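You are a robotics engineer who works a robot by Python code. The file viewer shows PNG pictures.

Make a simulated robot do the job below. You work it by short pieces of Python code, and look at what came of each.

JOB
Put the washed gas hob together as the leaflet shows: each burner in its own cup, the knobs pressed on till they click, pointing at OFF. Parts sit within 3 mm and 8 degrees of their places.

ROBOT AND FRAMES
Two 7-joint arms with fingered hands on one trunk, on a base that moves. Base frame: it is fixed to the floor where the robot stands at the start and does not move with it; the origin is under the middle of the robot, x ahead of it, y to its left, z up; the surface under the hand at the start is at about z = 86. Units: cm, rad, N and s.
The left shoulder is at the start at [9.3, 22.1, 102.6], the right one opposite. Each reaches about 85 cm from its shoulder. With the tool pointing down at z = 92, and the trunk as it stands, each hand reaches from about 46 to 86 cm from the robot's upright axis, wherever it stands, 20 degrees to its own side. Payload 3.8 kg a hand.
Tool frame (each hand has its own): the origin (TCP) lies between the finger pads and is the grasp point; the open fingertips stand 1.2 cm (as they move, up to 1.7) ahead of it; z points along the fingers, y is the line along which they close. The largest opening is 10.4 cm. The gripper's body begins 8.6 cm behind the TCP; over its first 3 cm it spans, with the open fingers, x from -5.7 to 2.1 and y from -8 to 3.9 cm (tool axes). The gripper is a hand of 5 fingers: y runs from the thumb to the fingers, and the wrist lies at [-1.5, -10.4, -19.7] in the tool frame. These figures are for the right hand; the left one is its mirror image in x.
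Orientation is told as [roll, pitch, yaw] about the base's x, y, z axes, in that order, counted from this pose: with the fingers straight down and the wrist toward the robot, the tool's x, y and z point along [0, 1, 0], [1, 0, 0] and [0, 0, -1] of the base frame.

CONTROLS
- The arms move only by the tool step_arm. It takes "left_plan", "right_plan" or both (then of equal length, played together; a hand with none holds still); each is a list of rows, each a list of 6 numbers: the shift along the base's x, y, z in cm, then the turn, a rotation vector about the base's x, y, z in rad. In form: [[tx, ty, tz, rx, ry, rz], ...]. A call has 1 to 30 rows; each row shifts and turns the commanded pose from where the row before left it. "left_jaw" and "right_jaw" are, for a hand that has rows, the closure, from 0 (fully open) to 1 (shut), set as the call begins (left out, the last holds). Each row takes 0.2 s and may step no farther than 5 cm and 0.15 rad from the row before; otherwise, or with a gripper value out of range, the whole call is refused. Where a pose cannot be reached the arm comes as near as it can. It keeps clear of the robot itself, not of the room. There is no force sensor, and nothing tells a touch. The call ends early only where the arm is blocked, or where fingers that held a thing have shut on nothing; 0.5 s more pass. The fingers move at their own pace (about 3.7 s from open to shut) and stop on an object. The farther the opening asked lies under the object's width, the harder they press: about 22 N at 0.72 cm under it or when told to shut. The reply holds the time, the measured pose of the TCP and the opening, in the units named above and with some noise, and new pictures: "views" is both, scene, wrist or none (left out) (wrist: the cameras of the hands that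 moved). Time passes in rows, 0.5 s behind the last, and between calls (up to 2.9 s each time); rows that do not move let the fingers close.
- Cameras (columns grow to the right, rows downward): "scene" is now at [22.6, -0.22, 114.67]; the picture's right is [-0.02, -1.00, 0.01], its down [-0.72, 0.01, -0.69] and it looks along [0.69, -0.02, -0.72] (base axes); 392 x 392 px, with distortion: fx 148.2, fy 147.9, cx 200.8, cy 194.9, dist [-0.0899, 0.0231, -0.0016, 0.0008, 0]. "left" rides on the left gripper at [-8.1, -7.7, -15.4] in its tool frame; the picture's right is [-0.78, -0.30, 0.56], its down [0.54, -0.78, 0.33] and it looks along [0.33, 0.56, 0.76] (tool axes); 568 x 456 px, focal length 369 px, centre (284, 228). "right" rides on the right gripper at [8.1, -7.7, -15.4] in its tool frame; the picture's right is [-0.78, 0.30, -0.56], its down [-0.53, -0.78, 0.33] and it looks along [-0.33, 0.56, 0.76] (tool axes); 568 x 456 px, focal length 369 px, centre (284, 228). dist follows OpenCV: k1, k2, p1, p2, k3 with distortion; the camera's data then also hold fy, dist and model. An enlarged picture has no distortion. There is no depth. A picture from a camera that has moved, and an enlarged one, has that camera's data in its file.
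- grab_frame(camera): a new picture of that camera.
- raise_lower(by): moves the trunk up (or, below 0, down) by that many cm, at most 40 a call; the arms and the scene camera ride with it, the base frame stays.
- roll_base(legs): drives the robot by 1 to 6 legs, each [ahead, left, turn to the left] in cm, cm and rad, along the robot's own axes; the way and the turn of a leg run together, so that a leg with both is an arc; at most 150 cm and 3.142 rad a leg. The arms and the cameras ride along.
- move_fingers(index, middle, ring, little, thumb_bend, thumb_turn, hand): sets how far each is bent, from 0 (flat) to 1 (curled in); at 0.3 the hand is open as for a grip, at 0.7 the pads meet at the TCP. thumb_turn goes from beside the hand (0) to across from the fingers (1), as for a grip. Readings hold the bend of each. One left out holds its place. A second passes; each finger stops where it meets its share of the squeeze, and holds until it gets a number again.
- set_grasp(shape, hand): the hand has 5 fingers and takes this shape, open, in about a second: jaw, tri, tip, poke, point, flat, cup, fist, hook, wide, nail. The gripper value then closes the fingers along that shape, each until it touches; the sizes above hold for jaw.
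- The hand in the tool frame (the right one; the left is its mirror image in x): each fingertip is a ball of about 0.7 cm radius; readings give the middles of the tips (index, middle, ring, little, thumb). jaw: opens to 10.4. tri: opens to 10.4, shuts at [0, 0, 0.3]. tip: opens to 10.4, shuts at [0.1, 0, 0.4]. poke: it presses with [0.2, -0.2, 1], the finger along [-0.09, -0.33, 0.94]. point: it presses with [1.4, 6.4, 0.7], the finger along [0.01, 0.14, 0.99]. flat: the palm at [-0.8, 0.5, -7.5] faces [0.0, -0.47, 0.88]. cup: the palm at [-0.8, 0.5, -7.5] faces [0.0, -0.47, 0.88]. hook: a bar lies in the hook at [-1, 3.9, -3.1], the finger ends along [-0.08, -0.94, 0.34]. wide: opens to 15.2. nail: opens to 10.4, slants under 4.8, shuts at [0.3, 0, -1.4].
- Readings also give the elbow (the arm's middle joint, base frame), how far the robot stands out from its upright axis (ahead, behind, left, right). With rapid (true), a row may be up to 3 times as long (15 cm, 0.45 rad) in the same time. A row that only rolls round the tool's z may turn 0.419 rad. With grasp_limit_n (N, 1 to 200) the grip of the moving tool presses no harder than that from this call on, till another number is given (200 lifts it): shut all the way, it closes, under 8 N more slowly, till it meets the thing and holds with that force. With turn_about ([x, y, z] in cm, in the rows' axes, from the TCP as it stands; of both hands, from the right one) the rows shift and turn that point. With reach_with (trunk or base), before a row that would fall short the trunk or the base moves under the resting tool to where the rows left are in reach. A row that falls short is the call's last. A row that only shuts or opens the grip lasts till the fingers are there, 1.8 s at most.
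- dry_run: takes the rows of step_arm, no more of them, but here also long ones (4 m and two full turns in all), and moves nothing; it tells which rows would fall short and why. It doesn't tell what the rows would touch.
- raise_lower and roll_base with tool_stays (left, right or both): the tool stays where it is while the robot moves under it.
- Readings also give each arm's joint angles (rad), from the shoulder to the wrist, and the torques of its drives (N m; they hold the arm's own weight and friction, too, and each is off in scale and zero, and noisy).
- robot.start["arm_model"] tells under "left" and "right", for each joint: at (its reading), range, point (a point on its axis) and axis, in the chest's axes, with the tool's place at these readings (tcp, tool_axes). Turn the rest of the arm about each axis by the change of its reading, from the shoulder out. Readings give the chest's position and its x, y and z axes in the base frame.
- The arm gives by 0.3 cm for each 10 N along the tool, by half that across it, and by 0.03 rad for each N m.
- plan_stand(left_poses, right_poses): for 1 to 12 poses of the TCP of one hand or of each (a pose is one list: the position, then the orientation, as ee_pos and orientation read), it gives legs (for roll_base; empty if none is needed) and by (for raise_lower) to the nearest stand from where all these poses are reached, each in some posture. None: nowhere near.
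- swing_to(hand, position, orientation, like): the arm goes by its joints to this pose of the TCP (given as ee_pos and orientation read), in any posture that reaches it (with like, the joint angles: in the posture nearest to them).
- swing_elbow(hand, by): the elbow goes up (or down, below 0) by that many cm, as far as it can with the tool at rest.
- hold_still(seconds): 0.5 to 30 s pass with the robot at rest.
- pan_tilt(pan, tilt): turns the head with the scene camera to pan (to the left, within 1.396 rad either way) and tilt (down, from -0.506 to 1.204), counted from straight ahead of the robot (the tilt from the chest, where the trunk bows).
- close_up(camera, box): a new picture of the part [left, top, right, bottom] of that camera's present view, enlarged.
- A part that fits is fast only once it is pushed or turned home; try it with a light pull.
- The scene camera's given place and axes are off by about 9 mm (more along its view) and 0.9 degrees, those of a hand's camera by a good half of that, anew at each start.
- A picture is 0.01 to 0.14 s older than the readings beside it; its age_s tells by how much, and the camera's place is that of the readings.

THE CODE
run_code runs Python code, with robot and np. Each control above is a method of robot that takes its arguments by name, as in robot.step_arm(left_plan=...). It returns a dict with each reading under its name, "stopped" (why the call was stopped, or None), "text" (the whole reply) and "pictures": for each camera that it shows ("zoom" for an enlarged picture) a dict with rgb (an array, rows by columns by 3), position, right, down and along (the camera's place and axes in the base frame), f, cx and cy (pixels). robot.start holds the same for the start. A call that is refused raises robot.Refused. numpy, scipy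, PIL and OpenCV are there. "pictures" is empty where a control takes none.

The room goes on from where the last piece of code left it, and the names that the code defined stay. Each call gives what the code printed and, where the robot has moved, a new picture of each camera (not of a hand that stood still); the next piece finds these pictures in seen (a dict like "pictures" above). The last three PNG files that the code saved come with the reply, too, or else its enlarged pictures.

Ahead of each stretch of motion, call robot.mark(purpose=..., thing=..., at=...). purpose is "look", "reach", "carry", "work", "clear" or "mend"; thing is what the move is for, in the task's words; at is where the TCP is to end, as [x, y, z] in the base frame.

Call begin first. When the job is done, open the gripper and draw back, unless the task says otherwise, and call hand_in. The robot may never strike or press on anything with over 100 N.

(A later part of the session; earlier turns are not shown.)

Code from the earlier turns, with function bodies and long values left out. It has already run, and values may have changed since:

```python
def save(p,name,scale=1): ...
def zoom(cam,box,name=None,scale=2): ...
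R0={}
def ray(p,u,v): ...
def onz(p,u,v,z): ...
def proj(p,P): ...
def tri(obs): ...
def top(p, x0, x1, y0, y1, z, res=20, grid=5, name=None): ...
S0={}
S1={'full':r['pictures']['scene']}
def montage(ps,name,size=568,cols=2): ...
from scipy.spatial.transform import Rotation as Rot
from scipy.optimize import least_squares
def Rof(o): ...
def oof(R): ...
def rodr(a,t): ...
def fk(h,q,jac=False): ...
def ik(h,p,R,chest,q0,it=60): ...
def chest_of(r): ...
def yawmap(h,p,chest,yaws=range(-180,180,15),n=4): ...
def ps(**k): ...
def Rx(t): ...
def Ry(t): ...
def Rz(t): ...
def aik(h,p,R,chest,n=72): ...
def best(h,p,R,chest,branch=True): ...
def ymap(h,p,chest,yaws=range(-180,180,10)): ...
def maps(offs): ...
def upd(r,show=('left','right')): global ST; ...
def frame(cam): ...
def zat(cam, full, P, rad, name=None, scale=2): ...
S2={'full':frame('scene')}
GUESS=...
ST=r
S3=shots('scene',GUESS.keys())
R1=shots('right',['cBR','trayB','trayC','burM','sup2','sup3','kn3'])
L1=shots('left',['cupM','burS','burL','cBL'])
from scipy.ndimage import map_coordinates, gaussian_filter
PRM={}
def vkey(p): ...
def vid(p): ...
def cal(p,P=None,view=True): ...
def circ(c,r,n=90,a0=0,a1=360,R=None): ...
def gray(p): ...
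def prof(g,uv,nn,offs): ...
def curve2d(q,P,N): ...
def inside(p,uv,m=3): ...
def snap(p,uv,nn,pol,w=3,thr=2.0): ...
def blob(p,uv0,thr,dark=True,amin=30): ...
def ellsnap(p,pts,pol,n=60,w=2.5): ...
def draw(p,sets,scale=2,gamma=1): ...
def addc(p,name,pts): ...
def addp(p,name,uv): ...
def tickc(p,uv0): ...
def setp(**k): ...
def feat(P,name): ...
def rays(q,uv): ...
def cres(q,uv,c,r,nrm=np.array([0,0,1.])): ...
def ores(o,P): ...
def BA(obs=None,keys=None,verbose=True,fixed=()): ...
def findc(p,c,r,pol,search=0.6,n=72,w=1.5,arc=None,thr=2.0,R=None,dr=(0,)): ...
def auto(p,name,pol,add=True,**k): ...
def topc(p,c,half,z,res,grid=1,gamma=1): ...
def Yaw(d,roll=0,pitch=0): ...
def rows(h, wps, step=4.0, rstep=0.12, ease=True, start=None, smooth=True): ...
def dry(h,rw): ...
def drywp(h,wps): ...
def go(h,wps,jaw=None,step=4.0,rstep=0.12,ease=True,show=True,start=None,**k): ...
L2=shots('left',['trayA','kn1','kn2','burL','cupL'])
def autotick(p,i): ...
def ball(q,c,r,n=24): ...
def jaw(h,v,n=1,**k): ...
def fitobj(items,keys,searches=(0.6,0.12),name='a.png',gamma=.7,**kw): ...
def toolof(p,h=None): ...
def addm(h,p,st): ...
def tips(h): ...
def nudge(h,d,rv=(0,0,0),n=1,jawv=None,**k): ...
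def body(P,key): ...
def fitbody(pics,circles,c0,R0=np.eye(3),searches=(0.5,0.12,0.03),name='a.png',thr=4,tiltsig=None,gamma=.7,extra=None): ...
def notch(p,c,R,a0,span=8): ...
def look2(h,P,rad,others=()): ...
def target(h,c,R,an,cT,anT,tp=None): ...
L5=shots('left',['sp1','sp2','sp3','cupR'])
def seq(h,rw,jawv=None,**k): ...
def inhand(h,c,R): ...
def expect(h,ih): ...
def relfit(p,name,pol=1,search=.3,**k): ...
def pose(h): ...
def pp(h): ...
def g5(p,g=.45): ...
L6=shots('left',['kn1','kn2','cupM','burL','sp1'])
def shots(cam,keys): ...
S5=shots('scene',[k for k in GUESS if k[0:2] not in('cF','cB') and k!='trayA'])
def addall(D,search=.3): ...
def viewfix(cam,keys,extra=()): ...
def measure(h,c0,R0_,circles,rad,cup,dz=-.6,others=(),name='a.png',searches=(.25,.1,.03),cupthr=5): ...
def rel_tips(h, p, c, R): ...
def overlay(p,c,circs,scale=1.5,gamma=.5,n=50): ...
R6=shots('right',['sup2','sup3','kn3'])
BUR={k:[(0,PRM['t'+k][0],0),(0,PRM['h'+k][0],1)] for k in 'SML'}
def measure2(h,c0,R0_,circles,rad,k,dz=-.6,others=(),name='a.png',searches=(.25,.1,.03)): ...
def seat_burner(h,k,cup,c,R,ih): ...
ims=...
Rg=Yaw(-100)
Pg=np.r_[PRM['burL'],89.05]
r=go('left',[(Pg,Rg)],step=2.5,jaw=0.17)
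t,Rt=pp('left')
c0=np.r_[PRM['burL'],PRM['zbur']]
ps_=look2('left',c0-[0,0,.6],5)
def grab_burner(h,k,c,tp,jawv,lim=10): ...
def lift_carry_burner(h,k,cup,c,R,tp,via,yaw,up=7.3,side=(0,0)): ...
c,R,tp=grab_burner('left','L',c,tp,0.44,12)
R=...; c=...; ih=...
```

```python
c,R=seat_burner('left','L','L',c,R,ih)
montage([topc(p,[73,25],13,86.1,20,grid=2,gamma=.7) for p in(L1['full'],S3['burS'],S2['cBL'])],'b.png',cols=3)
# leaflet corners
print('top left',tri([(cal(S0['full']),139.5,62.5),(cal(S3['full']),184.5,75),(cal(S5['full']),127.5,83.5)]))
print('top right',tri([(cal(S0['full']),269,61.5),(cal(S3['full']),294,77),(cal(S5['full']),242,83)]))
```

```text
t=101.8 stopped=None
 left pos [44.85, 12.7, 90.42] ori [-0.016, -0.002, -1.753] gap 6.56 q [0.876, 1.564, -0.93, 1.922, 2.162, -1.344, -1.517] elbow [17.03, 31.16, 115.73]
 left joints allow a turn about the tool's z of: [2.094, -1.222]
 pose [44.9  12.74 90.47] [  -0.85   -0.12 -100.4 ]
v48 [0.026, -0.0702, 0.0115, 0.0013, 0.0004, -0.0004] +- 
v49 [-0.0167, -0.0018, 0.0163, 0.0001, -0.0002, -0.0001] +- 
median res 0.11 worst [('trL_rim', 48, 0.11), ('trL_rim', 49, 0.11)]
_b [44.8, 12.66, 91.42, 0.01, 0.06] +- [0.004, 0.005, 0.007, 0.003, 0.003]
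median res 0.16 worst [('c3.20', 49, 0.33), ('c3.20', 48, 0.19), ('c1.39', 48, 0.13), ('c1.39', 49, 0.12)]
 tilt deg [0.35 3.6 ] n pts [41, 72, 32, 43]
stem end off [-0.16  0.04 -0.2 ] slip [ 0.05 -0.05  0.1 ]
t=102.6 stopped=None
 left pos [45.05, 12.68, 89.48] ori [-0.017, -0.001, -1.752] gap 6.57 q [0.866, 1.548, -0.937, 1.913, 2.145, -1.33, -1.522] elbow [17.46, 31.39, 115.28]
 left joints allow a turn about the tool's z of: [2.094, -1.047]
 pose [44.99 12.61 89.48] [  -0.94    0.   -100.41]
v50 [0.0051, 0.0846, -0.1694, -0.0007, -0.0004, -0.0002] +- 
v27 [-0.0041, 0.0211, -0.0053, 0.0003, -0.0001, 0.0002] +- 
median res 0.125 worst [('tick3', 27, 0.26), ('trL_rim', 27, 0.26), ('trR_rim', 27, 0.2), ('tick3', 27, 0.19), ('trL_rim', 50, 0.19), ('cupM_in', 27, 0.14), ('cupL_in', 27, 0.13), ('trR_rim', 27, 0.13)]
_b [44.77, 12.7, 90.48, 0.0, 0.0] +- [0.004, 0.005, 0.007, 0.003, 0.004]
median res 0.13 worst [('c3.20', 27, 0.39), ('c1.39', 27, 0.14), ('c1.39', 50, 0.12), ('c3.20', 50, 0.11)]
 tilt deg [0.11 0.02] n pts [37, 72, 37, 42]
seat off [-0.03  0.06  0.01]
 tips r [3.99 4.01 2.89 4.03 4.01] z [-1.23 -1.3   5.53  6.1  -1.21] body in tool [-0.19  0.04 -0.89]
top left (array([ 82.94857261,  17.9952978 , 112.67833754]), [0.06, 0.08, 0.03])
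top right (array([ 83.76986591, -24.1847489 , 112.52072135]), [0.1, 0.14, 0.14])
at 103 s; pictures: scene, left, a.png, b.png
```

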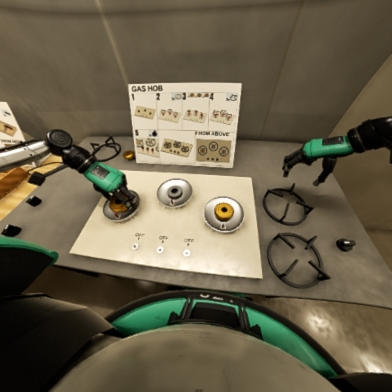

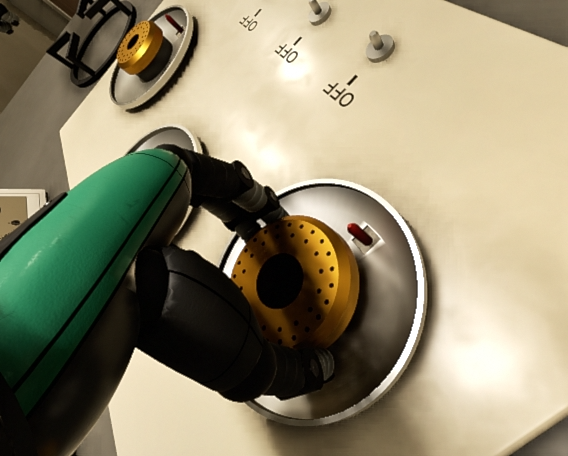

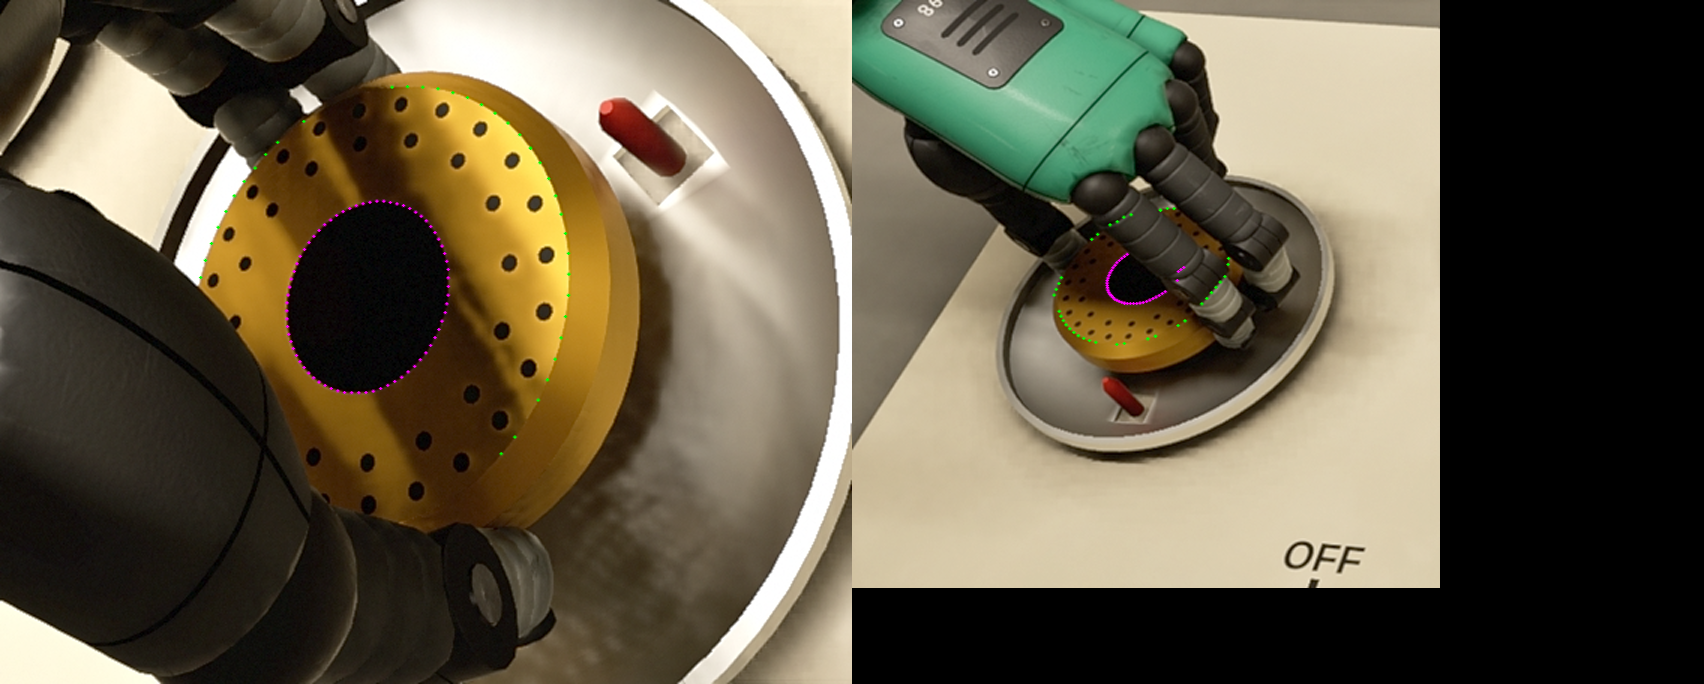

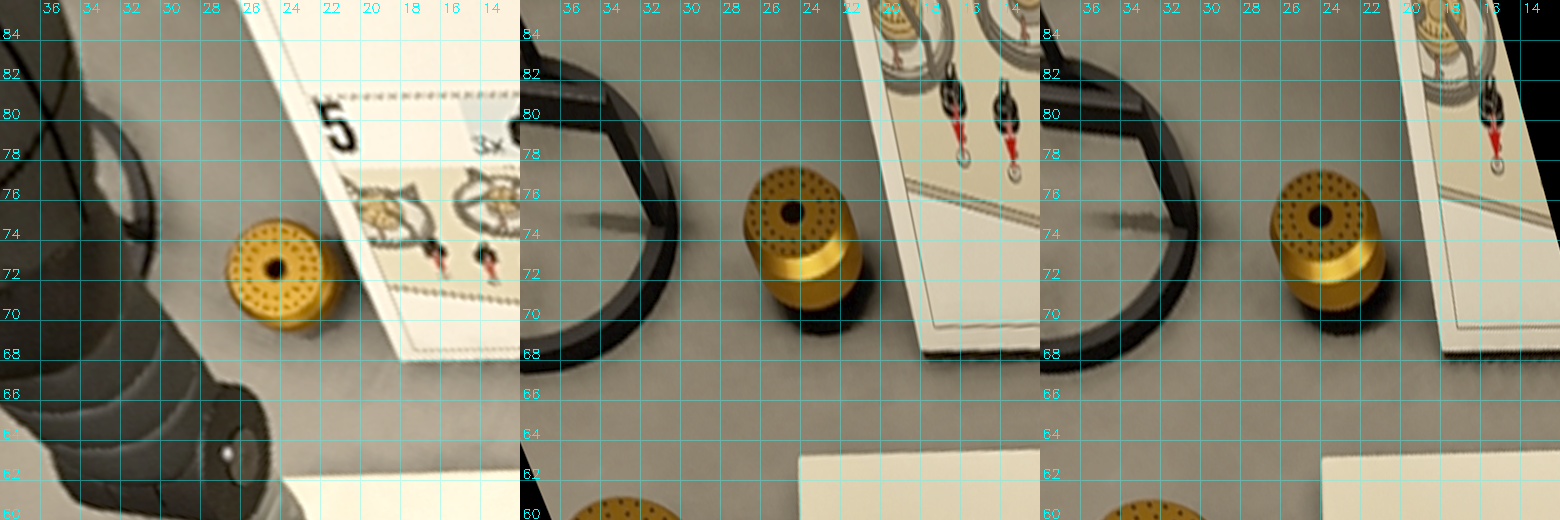

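```python
robot.mark(purpose='clear',thing='large burner',at=[45,12.6,94])
nudge('left',[0,0,0],n=3,jawv=0.21)
t,Rt=pose('left'); Rg=Yaw(0); Pg=np.r_[PRM['burS'],89.1]
robot.mark(purpose='reach',thing='small burner',at=[71.6,22.9,88.1])
wp=[(t+[0,0,5],None),([57,22,97],Yaw(-45)),(Pg+[-.5,0,6.5],Rg),(Pg,Rg)]
drywp('left',wp+[(Pg+[0,0,5],Rg),([60,18,95],Yaw(-25)),([52.2,-4.2,94],Yaw(-70))])
r=go('left',wp[:3],jaw=0.21); t,Rt=pp('left')
L8=shots('left',['sup1','burS'])
r=go('left',wp[3:],jaw=0.36,step=2); t,Rt=pp('left'); print(Pg-t)
c0=np.r_[PRM['burS'],PRM['zbur']]
ps_=look2('left',c0-[0,0,.6],4); c,R=fitbody(ps_[:1],BUR['S'],c0,searches=(.3,.1,.03)); tp=rel_tips('left',ps_[0],c,R)
```

```text
t=104.5 stopped=None
 left pos [44.99, 12.62, 89.35] ori [-0.018, -0.002, -1.754] gap 8.32 q [0.864, 1.546, -0.939, 1.909, 2.147, -1.328, -1.525] elbow [17.51, 31.5, 115.42]
 left joints allow a turn about the tool's z of: [2.094, -1.047]
 pose [45.   12.69 89.38] [-9.6000e-01 -8.0000e-02 -1.0049e+02]
7 rows: every row is in reach
t=108.5 stopped=None
 left pos [70.94, 22.84, 95.49] ori [0.004, 0.004, 0.005] gap 8.32 q [1.21, 1.126, -0.935, 1.4, 1.199, -1.093, 0.222] elbow [27.99, 27.65, 111.11]
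 left joints allow a turn about the tool's z of: [1.047, -2.094]
 pose [70.92 22.89 95.55] [0.26 0.15 0.38]
t=110.0 stopped=None
 left pos [71.73, 22.94, 89.21] ori [-0.002, -0.003, -0.001] gap 6.77 q [1.107, 1.082, -0.953, 1.325, 1.18, -0.948, 0.194] elbow [28.35, 26.79, 108.83]
 left joints allow a turn about the tool's z of: [1.047, -1.92]
 pose [71.66 23.01 89.18] [-0.11 -0.19 -0.09]
[-0.07607614 -0.04878254 -0.07612411]
_b [71.4, 23.12, 88.65, -0.0, 0.0] +- [0.015, 0.014, 0.029, 0.005, 0.005]
median res 0.22499999999999998 worst [('c0.58', 52, 0.36), ('c2.20', 52, 0.09)]
 tilt deg [-0.04  0.03] n pts [60, 72]
 tips r [4.3  4.22 2.5  3.74 3.76] z [0.06 0.15 6.02 6.66 0.14] body in tool [ 0.04 -0.2   0.49]
at 110 s; pictures: scene, left, a.png
```

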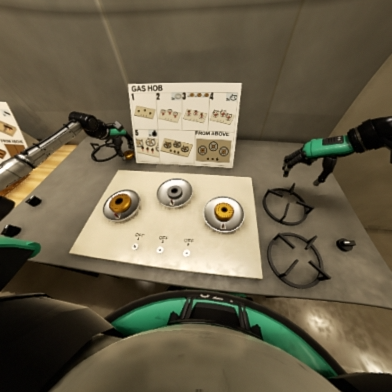

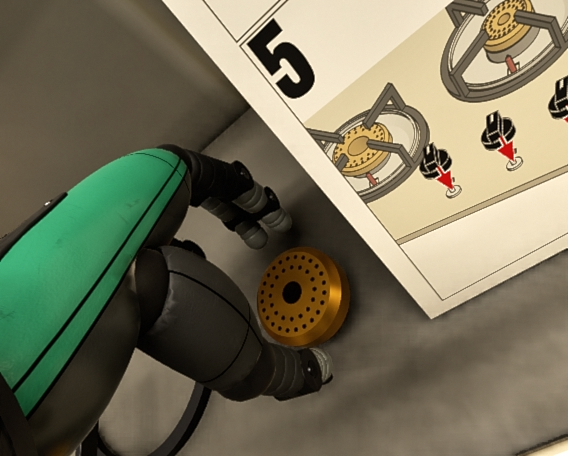

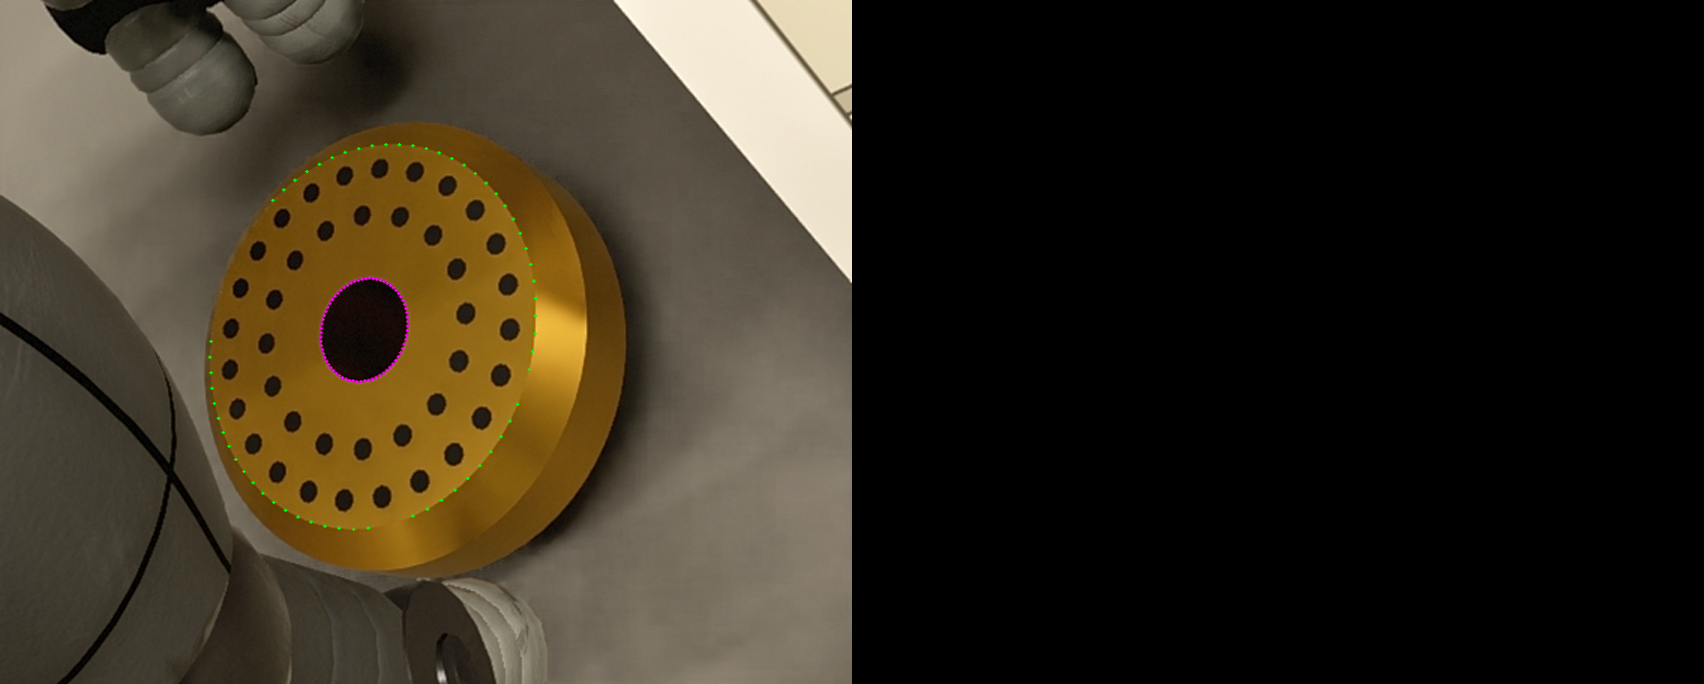

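```python
c,R,tp=grab_burner('left','S',c+[0,0,.15],tp,0.635,10)
if np.linalg.norm(tp[1].T@(c-tp[0])-[0,0,-.55])<.4 and R[2,2]>.99:
    c,R,ih=lift_carry_burner('left','S','M',c,R,tp,[([60,19.5,95],Yaw(-25))],-75,up=5.3,side=(-1.5,0))
```

```text
t=110.8 stopped=None
 left pos [71.48, 22.89, 88.07] ori [-0.004, -0.005, -0.001] gap 6.83 q [1.086, 1.086, -0.955, 1.326, 1.178, -0.925, 0.195] elbow [28.17, 26.86, 108.62]
 left joints allow a turn about the tool's z of: [1.047, -1.92]
 pose [71.5  23.04 88.07] [-0.2  -0.32 -0.07]
t=112.5 stopped=None
 left pos [71.49, 22.9, 88.05] ori [-0.002, -0.005, -0.001] gap 4.38 q [1.086, 1.086, -0.955, 1.326, 1.178, -0.923, 0.195] elbow [28.17, 26.86, 108.62]
 left joints allow a turn about the tool's z of: [1.047, -1.92]
 pose [71.51 23.05 88.05] [-0.14 -0.31 -0.06]
_b [71.4, 23.09, 88.61, -0.01, 0.01] +- [0.017, 0.015, 0.031, 0.005, 0.005]
median res 0.255 worst [('c0.58', 53, 0.39), ('c2.20', 53, 0.12)]
 tilt deg [-0.33  0.68] n pts [48, 72]
 tips r [3.13 3.08 2.73 3.82 3.13] z [-0.94 -0.88  5.69  6.21 -0.95] body in tool [-0.11 -0.11 -0.57]
t=113.9 stopped=None
 left pos [70.05, 23.13, 93.52] ori [-0.002, -0.005, -0.001] gap 4.4 q [1.164, 1.169, -0.956, 1.44, 1.22, -1.023, 0.232] elbow [26.88, 28.17, 110.8]
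 left joints allow a turn about the tool's z of: [1.222, -2.094]
_b [69.91, 22.89, 93.99, -0.01, 0.01] +- [0.021, 0.019, 0.039, 0.006, 0.006]
median res 0.36 worst [('c0.58', 54, 0.43), ('c2.20', 54, 0.29)]
 tilt deg [-0.5   0.63] n pts [47, 69]
 tips r [3.13 3.08 2.63 3.78 3.14] z [-0.94 -0.88  6.05  6.45 -0.95] body in tool [-0.1  -0.11 -0.57]
t=117.2 stopped=None
 left pos [52.28, -4.15, 91.6] ori [0.007, -0.017, -1.311] gap 4.4 q [1.028, 1.162, -0.977, 2.047, 1.677, -1.08, -0.583] elbow [26.09, 27.88, 109.07]
 left joints allow a turn about the tool's z of: [2.793, -2.967]
 pose [52.31 -4.17 91.61] [  0.36  -1.06 -75.04]
v55 [-0.0609, 0.05, 0.0495, -0.0008, -0.0005, 0.0003] +- 
v25 [-0.0113, 0.0218, 0.0047, 0.0003, 0.0001, 0.0] +- 
median res 0.10500000000000001 worst [('trM_rim', 25, 0.4), ('tick1', 25, 0.26), ('trL_rim', 25, 0.17), ('cupM_in', 25, 0.14), ('trM_rim', 55, 0.14), ('tick3', 25, 0.13), ('burM_h', 25, 0.12), ('cupL_in', 25, 0.11)]
_b [52.31, -4.06, 92.17, 0.0, 0.0] +- [0.008, 0.005, 0.011, 0.005, 0.004]
median res 0.245 worst [('c0.58', 55, 0.47), ('c2.20', 55, 0.27), ('c2.20', 25, 0.22), ('c0.58', 25, 0.07)]
 tilt deg [0.06 0.27] n pts [60, 72, 61, 72]
 tips r [3.14 3.1  2.62 3.77 3.12] z [-0.94 -0.87  6.04  6.45 -0.97] body in tool [-0.11 -0.12 -0.58]
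stem end off [0.05 0.1  0.54]
at 117 s; pictures: scene, left, a.png
```

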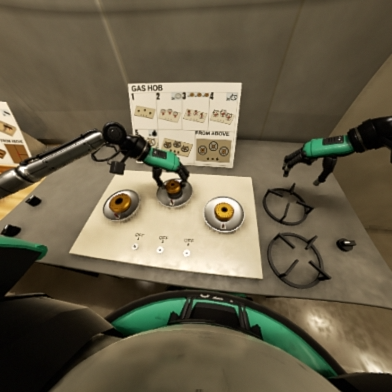

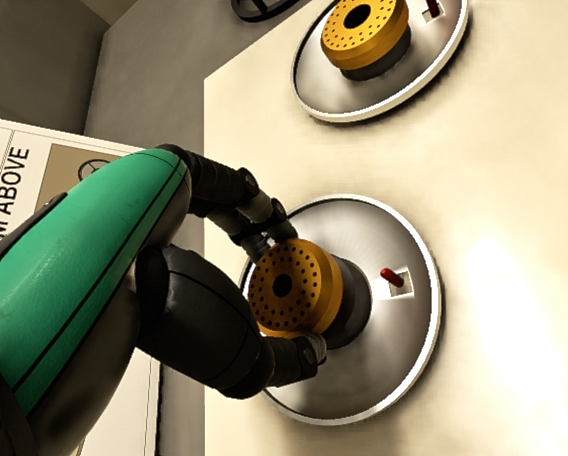

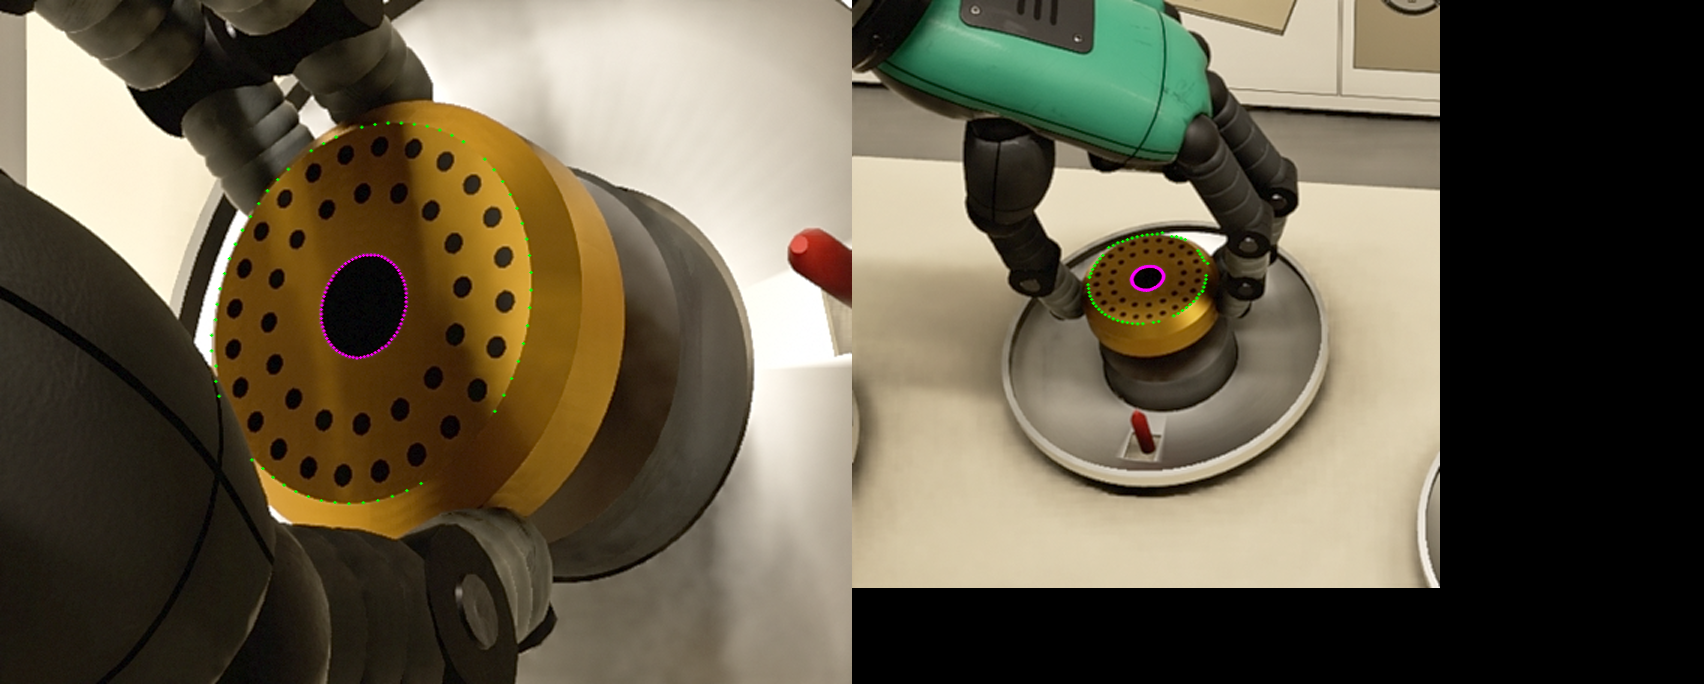

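```python
c,R=seat_burner('left','S','M',c,R,ih)
```

```text
t=118.2 stopped=None
 left pos [52.43, -4.34, 90.55] ori [0.007, -0.017, -1.311] gap 4.37 q [1.012, 1.155, -0.988, 2.042, 1.66, -1.063, -0.588] elbow [25.91, 27.89, 108.8]
 left joints allow a turn about the tool's z of: [2.793, -2.967]
 pose [52.45 -4.33 90.58] [  0.36  -0.99 -75.03]
v56 [-0.0174, -0.0156, -0.0063, 0.0005, -0.0005, -0.0001] +- 
v25 [-0.012, 0.029, 0.0036, 0.0005, 0.0001, 0.0] +- 
median res 0.11 worst [('trM_rim', 25, 0.39), ('tick1', 25, 0.27), ('trL_rim', 25, 0.17), ('cupM_in', 25, 0.14), ('trM_rim', 56, 0.14), ('tick3', 25, 0.13), ('trM_rim', 25, 0.13), ('burM_h', 25, 0.12)]
_b [52.34, -4.22, 91.18, -0.0, 0.01] +- [0.008, 0.005, 0.012, 0.005, 0.004]
median res 0.22 worst [('c0.58', 56, 0.51), ('c2.20', 56, 0.24), ('c2.20', 25, 0.2), ('c0.58', 25, 0.12)]
 tilt deg [-0.22  0.36] n pts [54, 72, 64, 72]
stem end off [ 0.07 -0.07 -0.44] slip [0.03 0.02 0.03]
t=119.0 stopped=None
 left pos [52.31, -4.34, 89.89] ori [0.007, -0.017, -1.311] gap 4.46 q [0.997, 1.155, -0.995, 2.042, 1.651, -1.047, -0.595] elbow [25.87, 28.17, 108.42]
 left joints allow a turn about the tool's z of: [2.793, -2.967]
 pose [52.26 -4.38 89.86] [  0.3   -1.02 -75.05]
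v57 [-0.0918, 0.0819, -0.0164, -0.001, -0.0015, 0.0004] +- 
v25 [-0.0121, 0.0322, 0.003, 0.0005, 0.0001, 0.0] +- 
median res 0.11499999999999999 worst [('trM_rim', 25, 0.39), ('tick1', 25, 0.28), ('trL_rim', 25, 0.18), ('trM_rim', 57, 0.15), ('cupM_in', 25, 0.14), ('tick3', 25, 0.13), ('trM_rim', 25, 0.13), ('trM_rim', 25, 0.13)]
_b [52.22, -4.21, 90.44, -0.0, -0.01] +- [0.008, 0.005, 0.012, 0.004, 0.004]
median res 0.14500000000000002 worst [('c0.58', 57, 0.56), ('c2.20', 57, 0.16), ('c2.20', 25, 0.13), ('c0.58', 25, 0.08)]
 tilt deg [-0.07 -0.42] n pts [52, 72, 58, 72]
seat off [-0.03 -0.06 -0.03]
 tips r [3.02 3.01 2.65 3.81 3.1 ] z [-0.92 -0.82  6.02  6.41 -0.95] body in tool [-0.07 -0.14 -0.57]
at 119 s; pictures: scene, left, a.png
```

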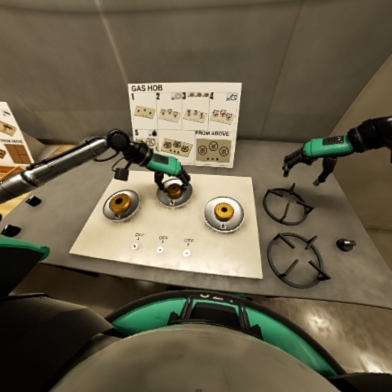

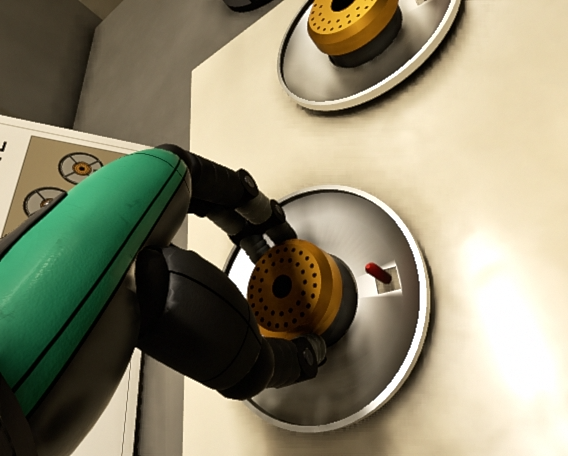

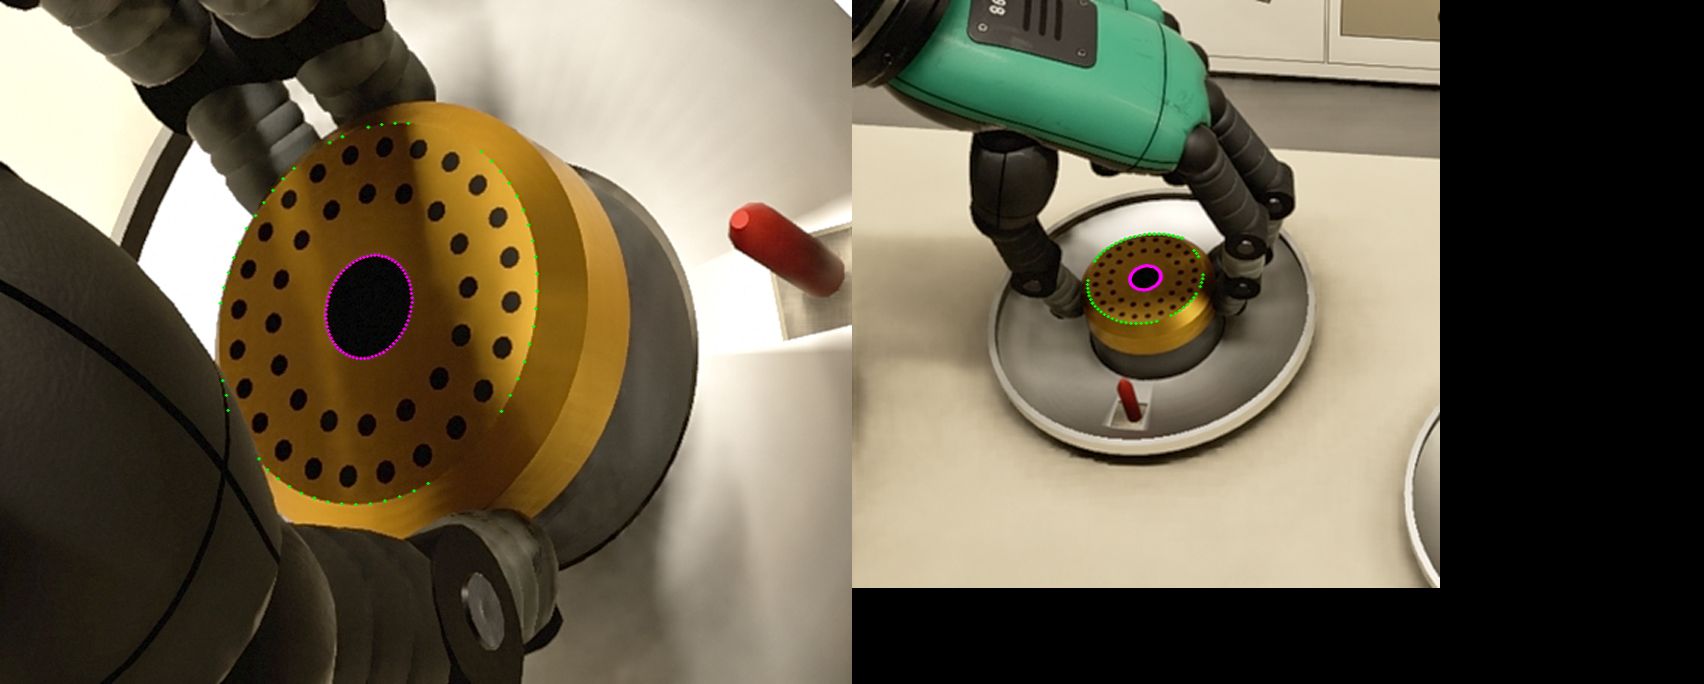

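```python
ims=[topc(p,c_,3,89.3,70,gamma=.5) for p,c_ in((R0['kb'],[40,-57]),(R6['kn3'],[40,-57]),(S5['kn3'],[40,-57]),(S1['knobs'],[42.3,50.5]),(S3['kn1'],[42.3,50.5]),(L6['kn1'],[42.3,50.5]),(S3['kn2'],[30.4,47.8]),(S5['kn2'],[30.4,47.8]),(L6.get('kn2',S2['kn2']),[30.4,47.8]))]
montage(ims,'a.png',cols=3)
ims=[topc(p,[32.2,2.8],2,z,100,gamma=1) for z in(87.7,89.0) for p in(S0['sp1'],L2['sp1'],L5['sp1'])]
montage(ims,'b.png',cols=3)
```

```text
at 119 s; pictures: a.png, b.png
```

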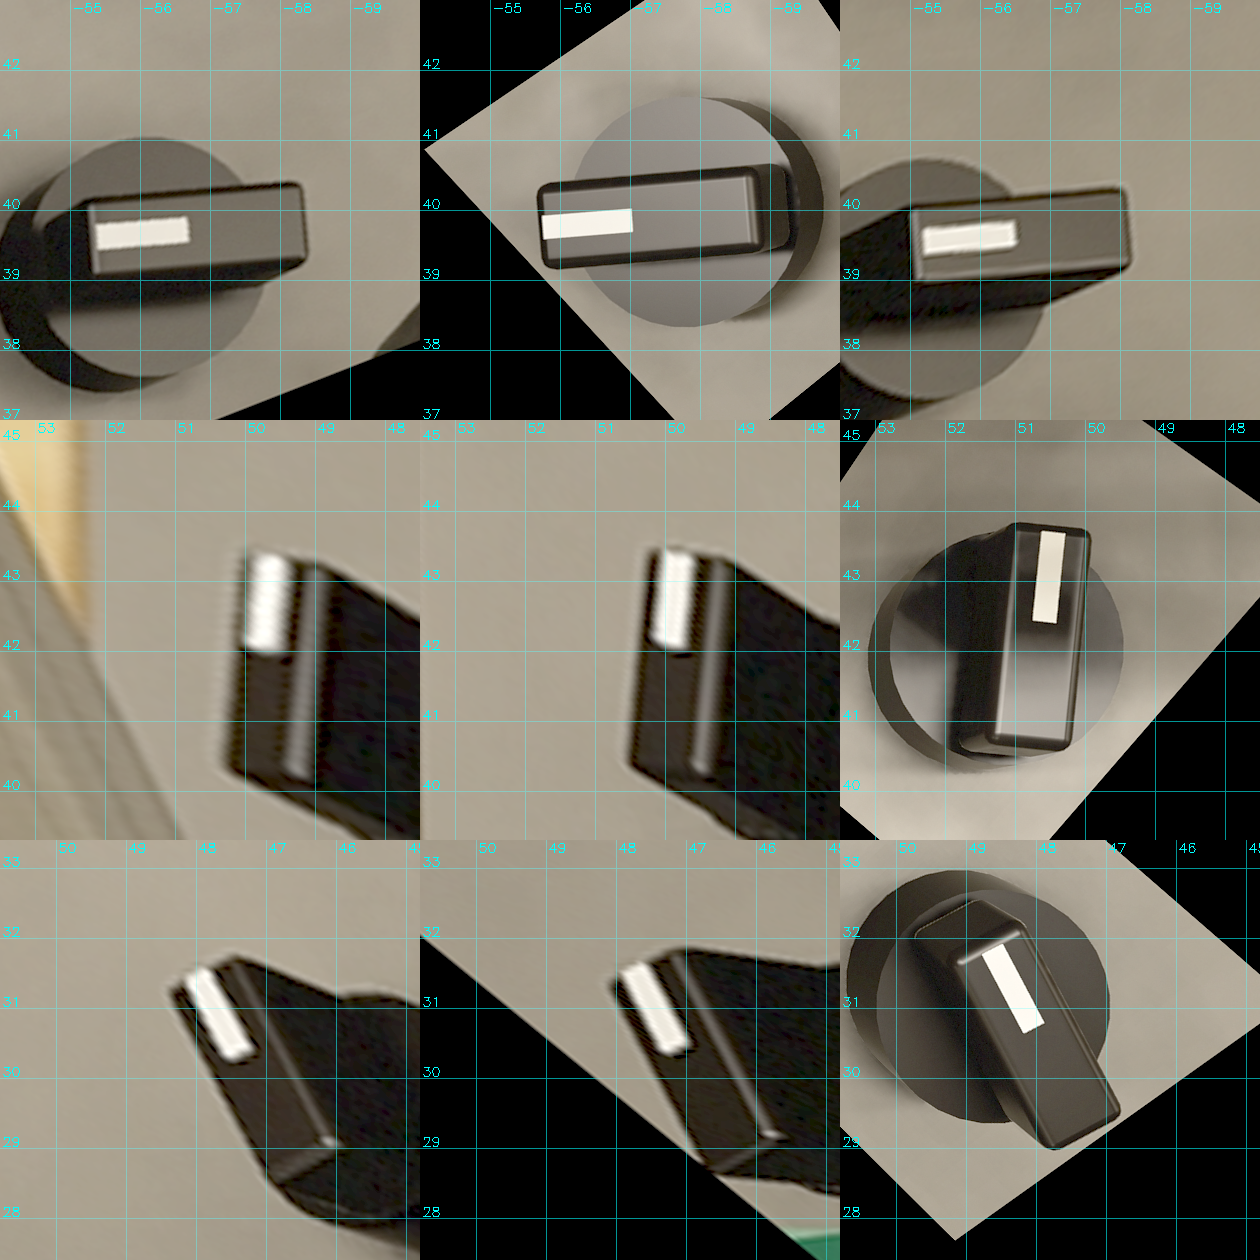

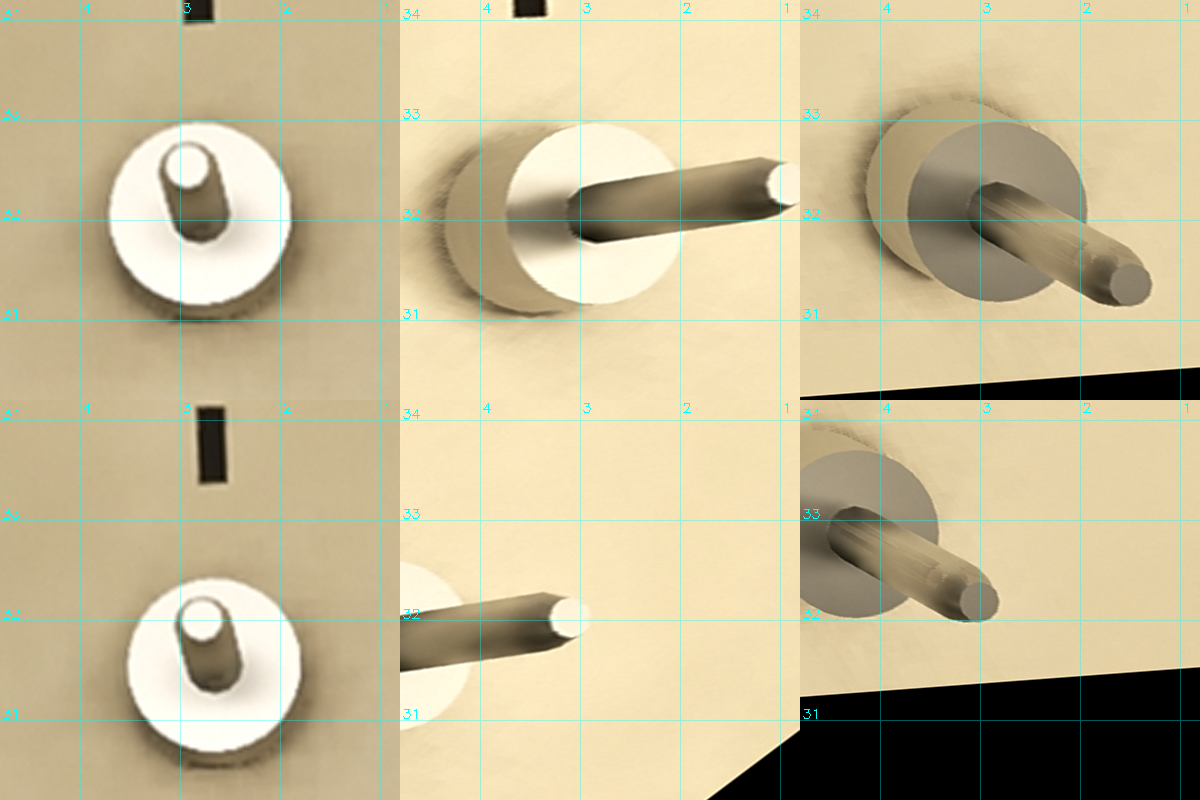

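```python
C0=chest_of(ST); B0=np.array(ST['robot x, y, heading'][:2])
SET=[('s1a','left',[75.3,40.9,90.6],-7),('s1b','left',[71.4,37.8,90.6],83),('La','left',[47.2,15.2,91.8],-43.5),('Lb','left',[42.3,15.1,91.8],46.5),('k1','left',[42.1,50.8,88.3],-94),('k2','left',[30.7,48.2,88.3],-62.5),('sp1','left',[32.1,2.8,90.5],-88.5),('sp2','left',[32.3,-4.7,90.5],-88.5),('k3a','right',[39.9,-57.3,88.3],184),('k3b','right',[39.9,-57.3,88.3],4),('sp3a','right',[32.5,-12.2,90.5],91.5),('sp3b','right',[32.5,-12.2,90.5],-88.5),('su3','right',[37.2,-39.1,90.6],135.7),('su3b','right',[37.2,-44.1,90.6],45.7),('R','right',[48.1,-18.8,91.8],136.5),('Rb','right',[48.2,-23.7,91.8],46.5)]
print(' '*9+''.join(s[0].rjust(5) for s in SET))
for bx in(-14,-10,-5,0,4,8):
    for by in(-10,-5,0,5,10):
        ch=(C0[0]+[bx-B0[0],by-B0[1],0],C0[1]); o=[]
        for nm,h,p,y in SET:
            b_=best(h,p,Yaw(y),ch); o.append('    .' if b_ is None else '%5.2f'%b_[1])
        print('%4d%4d '%(bx,by)+''.join(o))
```

```text
s1a  s1b   La   Lb   k1   k2  sp1  sp2  k3a  k3b sp3a sp3b  su3 su3b    R   Rb
 -14 -10     .    . 1.08 0.54    . 0.54 0.71 0.74    . 0.96 0.80 0.23 0.35 0.83    . 1.09
 -14  -5     .    . 1.07 0.52    . 0.66 0.72 0.79    . 1.12 0.77 0.22 0.29 0.95    . 1.05
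 -14   0     .    . 1.06 0.53    . 0.72 0.75 0.86    . 1.16 0.76 0.22 0.21 0.92    . 1.06
 -14   5     .    . 1.07 0.51    . 0.80 0.81 0.78    . 0.88 0.77 0.25    . 0.84    . 1.01
 -14  10     .    . 0.98 0.49    . 0.83 0.86 0.62    .    . 0.78 0.31    . 0.76    . 0.95
 -10 -10     .    . 0.93 0.50    . 0.57 0.54 0.57 0.24 0.80 0.63 0.17 0.41 0.67    . 0.93
 -10  -5     .    . 0.88 0.49    . 0.67 0.55 0.62    . 0.96 0.59 0.16 0.34 0.79    . 0.95
 -10   0     .    . 0.86 0.49    . 0.72 0.58 0.69    . 1.14 0.58 0.15 0.28 0.92    . 0.99
 -10   5     .    . 0.87 0.47 0.39 0.75 0.64 0.79    . 1.09 0.60 0.16 0.21 0.85    . 1.04
 -10  10     .    . 0.90 0.48 0.51 0.69 0.73 0.67    . 0.76 0.64 0.22 0.10 0.77    . 0.98
  -5 -10     .    . 0.70 0.37    . 0.54 0.35 0.37 0.32 0.63 0.43 0.13 0.43 0.49 0.44 0.70
  -5  -5     .    . 0.65 0.40    . 0.53 0.35 0.42 0.36 0.79 0.39 0.12 0.38 0.61 0.42 0.71
  -5   0     .    . 0.63 0.44 0.38 0.55 0.39 0.50 0.29 0.93 0.38 0.08 0.33 0.76 0.39 0.75
  -5   5     .    . 0.64 0.44 0.48 0.62 0.45 0.60    . 0.98 0.40 0.06 0.25 0.74 0.34 0.82
  -5  10     .    . 0.67 0.47 0.56 0.53 0.54 0.71    . 1.01 0.44 0.11 0.19 0.76 0.29 0.91
   0 -10     .    . 0.50 0.18    . 0.42 0.16 0.19 0.26 0.49 0.25 0.07 0.47 0.33 0.54 0.49
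   0  -5     .    . 0.45 0.22 0.33 0.46 0.17 0.24 0.36 0.65 0.21 0.11 0.38 0.46 0.51 0.50
   0   0     .    . 0.43 0.28 0.44 0.47 0.21 0.32 0.43 0.80 0.19 0.06 0.31 0.60 0.48 0.54
   0   5     .    . 0.43 0.37 0.52 0.48 0.27 0.43 0.38 0.80 0.21 0.00 0.27 0.61 0.44 0.61
   0  10     .    . 0.47 0.43 0.60 0.39 0.37 0.55    . 0.86 0.26    . 0.25 0.60 0.39 0.70
   4 -10     .    . 0.35 0.04 0.23 0.35 0.02 0.05 0.22 0.39 0.11 0.14 0.46 0.22 0.58 0.33
   4  -5     . 0.51 0.30 0.08 0.36 0.39 0.03 0.11 0.32 0.55 0.07 0.12 0.35 0.35 0.55 0.34
   4   0  0.58 0.54 0.27 0.15 0.44 0.38 0.07 0.20 0.44 0.73 0.05 0.11 0.25 0.50 0.51 0.39
   4   5  0.78 0.52 0.28 0.25 0.54 0.43 0.14 0.31 0.47 0.73 0.07 0.01 0.33 0.53 0.47 0.46
   4  10  0.89 0.48 0.32 0.37 0.60 0.30 0.24 0.44 0.39 0.76 0.12    . 0.35 0.53 0.42 0.55
   8 -10  0.44 0.59 0.21    . 0.27 0.32    .    . 0.22 0.30    . 0.24 0.42 0.11 0.64 0.18
   8  -5  0.78 0.53 0.15    . 0.36 0.31    .    . 0.31 0.47    . 0.24 0.31 0.25 0.61 0.20
   8   0  0.97 0.50 0.13 0.03 0.39 0.35    . 0.08 0.41 0.65    . 0.11 0.25 0.41 0.57 0.24
   8   5  1.10 0.48 0.13 0.13 0.46 0.36 0.02 0.20 0.54 0.66    .    . 0.35 0.49 0.52 0.32
   8  10  1.09 0.45 0.17 0.26 0.50 0.22 0.13 0.34 0.49 0.68    .    . 0.43 0.45 0.43 0.41
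at 119 s; pictures: none, as the robot has not moved
```

```python
robot.mark(purpose='clear',thing='small burner',at=[54,26,100])
nudge('left',[0,0,0],n=3,jawv=0.40)
t,Rt=pose('left')
r=go('left',[(t+[0,0,5.5],None),([54,26,100],Yaw(-90))],step=4.5); pp('left')
SD=dict(ri=6.6,ro=7.4,th=.6,H=4.0,w=.25,r0=2.2,r1=7.3)   # origin: centre of the ring's top
def sup_curves(D=SD):
    segs=[]
    for k in range(4):
        M=Rz(k*np.pi/2)
        for s in(-1,1): segs.append((M@[D['r0']+.3,s*D['w'],D['H']],M@[D['r1']-.3,s*D['w'],D['H']]))
    return segs
def fitsup(pics,c0,R0,searches=(0.4,0.1,0.03),name='a.png',thr=2.5,flat=False,verbose=True,scale=1.5):
    PRM['_s']=np.r_[c0,0,0,0]
    def bd(P):
        v=P['_s']; return v[:3],Rot.from_rotvec(v[3:]).as_matrix()@R0
    for s in searches:
        ob=[]; c,R=bd(PRM)
        for p in pics:
            q=cal(p); g=gray(p); items=[]
            for rr in(SD['ri'],SD['ro']):
                P_,N_=circ(c,rr,96,R=R); items.append(('c',rr,0)+curve2d(q,P_,N_))
            az=np.degrees(np.arctan2(*(R.T@(q['position']-c))[[1,0]]))
            for a,b in sup_curves():
                X=c+np.linspace(a,b,8)@R.T; uv=proj(q,X); d=uv[-1]-uv[0]; n=np.array([d[1],-d[0]])/np.linalg.norm(d); items.append(('s',a,b,uv,np.tile(n,(8,1))))
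            UV=np.vstack([i[3] for i in items]); NN=np.vstack([i[4] for i in items]); ok=inside(p,UV)
            if ok.sum()<10: continue
            S=int(np.ceil(s*q['f']/((c-q['position'])@q['along']))); sh=np.array([(a,b) for a in range(-S,S+1) for b in range(-S,S+1)],float)
            Q=UV[ok][None]+sh[:,None]-.5; lg=np.log(g+12); f=lambda X: map_coordinates(lg,[X[...,1],X[...,0]],order=1,mode='nearest')
            sc=np.tanh(np.abs(f(Q+NN[ok]*.8)-f(Q-NN[ok]*.8))/.25).sum(1); sft=sh[sc.argmax()] if s>.05 else 0
            for it in items:
                e=snap(p,it[3]+sft,it[4],0,3 if s>.2 else 1.5,thr)
                if len(e)<3: continue
                if it[0]=='c':
                    def fn(q,P,e=e,rr=it[1]):
                        c,R=bd(P); return cres(q,e,c,rr,R[:,2])
                else:
                    def fn(q,P,e=e,a=it[1],b=it[2]):
                        c,R=bd(P); u=proj(q,[c+R@a,c+R@b]); d=u[1]-u[0]; return (e-u[0])@np.array([d[1],-d[0]])/np.linalg.norm(d)
                ob.append(dict(p=p,kind='f',name=it[0]+('%.1f'%it[1] if it[0]=='c' else ''),fn=fn,uv=e,sig=.4 if it[0]=='c' else 1.2,it=it))
        BA(ob,['_s'],verbose=False)
    c,R=bd(PRM)
    if verbose: print(' support',np.round(c,2),'rpy',np.round(Rot.from_matrix(R).as_euler('XYZ',degrees=True),2),[(o['name'],len(o['uv']),round(float(np.median(ores(o,PRM))),2),round(float(np.median(np.abs(ores(o,PRM)))),2)) for o in ob if o['name'][0]=='c'],'prongs',np.round(np.median(np.abs(np.concatenate([ores(o,PRM) for o in ob if o['name']=='s']))),2))
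    del PRM['_s']
    if name: montage([draw(p,[np.vstack([o['uv'] for o in ob if o['p'] is p]+[np.zeros((0,2))]),proj(cal(p),np.vstack([c+np.array(sg)@R.T for sg in sup_curves()]))],scale,.55) for p in pics],name,cols=2)
    return c,R,ob
GUESS['sup2']=([52.4,-42.15,88],8.5);GUESS['sup3']=([34.75,-41.65,88],8.5);GUESS['sup1']=([74.9,37.4,88],8.5)
R7=shots('right',['sup2'])
c,R,ob=fitsup([R0['sup'],S5['sup2'],R1['sup2'],R7['sup2']],[52.4,-42.15,86.7],Rz(np.radians(-22)))
# dimensions
oc=[o for o in ob if o['name'][0]=='c']
for rr in(6.6,7.4):
    s=least_squares(lambda x: np.concatenate([cres(cal(o['p']),o['uv'],x[:3],x[3]) for o in oc if o['it'][1]==rr and o['p'] is not R7['sup2']]),np.r_[c,rr],loss='cauchy',f_scale=.5); print(np.round(s.x,3))
```

```text
t=120.6 stopped=None
 left pos [52.31, -4.34, 89.86] ori [0.007, -0.017, -1.311] gap 6.18 q [0.997, 1.155, -0.995, 2.042, 1.649, -1.045, -0.597] elbow [25.87, 28.17, 108.42]
 left joints allow a turn about the tool's z of: [2.793, -2.967]
 pose [52.27 -4.38 89.83] [  0.31  -1.03 -75.04]
t=123.2 stopped=None
 left pos [53.94, 26.15, 99.92] ori [0.007, 0.001, -1.576] gap 6.23 q [1.201, 1.302, -0.819, 1.253, 2.025, -1.813, -1.541] elbow [23.97, 29.98, 113.38]
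 left joints allow a turn about the tool's z of: [0.349, -2.967]
 pose [ 53.97  26.09 100.03] [ 4.000e-01  2.000e-02 -9.027e+01]
 support [ 52.31 -42.16  86.77] rpy [ -0.14  -0.18 -23.36] [('c6.6', 78, -0.17, 0.3), ('c7.4', 79, 0.04, 0.2), ('c6.6', 78, -0.41, 0.44), ('c7.4', 78, -0.08, 0.46), ('c6.6', 84, -0.22, 0.24), ('c7.4', 81, 0.05, 0.27), ('c6.6', 68, 0.06, 0.49), ('c7.4', 55, 0.19, 0.19)] prongs 0.67
[ 52.267 -42.139  86.867   6.585]
[ 52.258 -42.138  86.876   7.391]
at 123 s; pictures: scene, left, a.png
```

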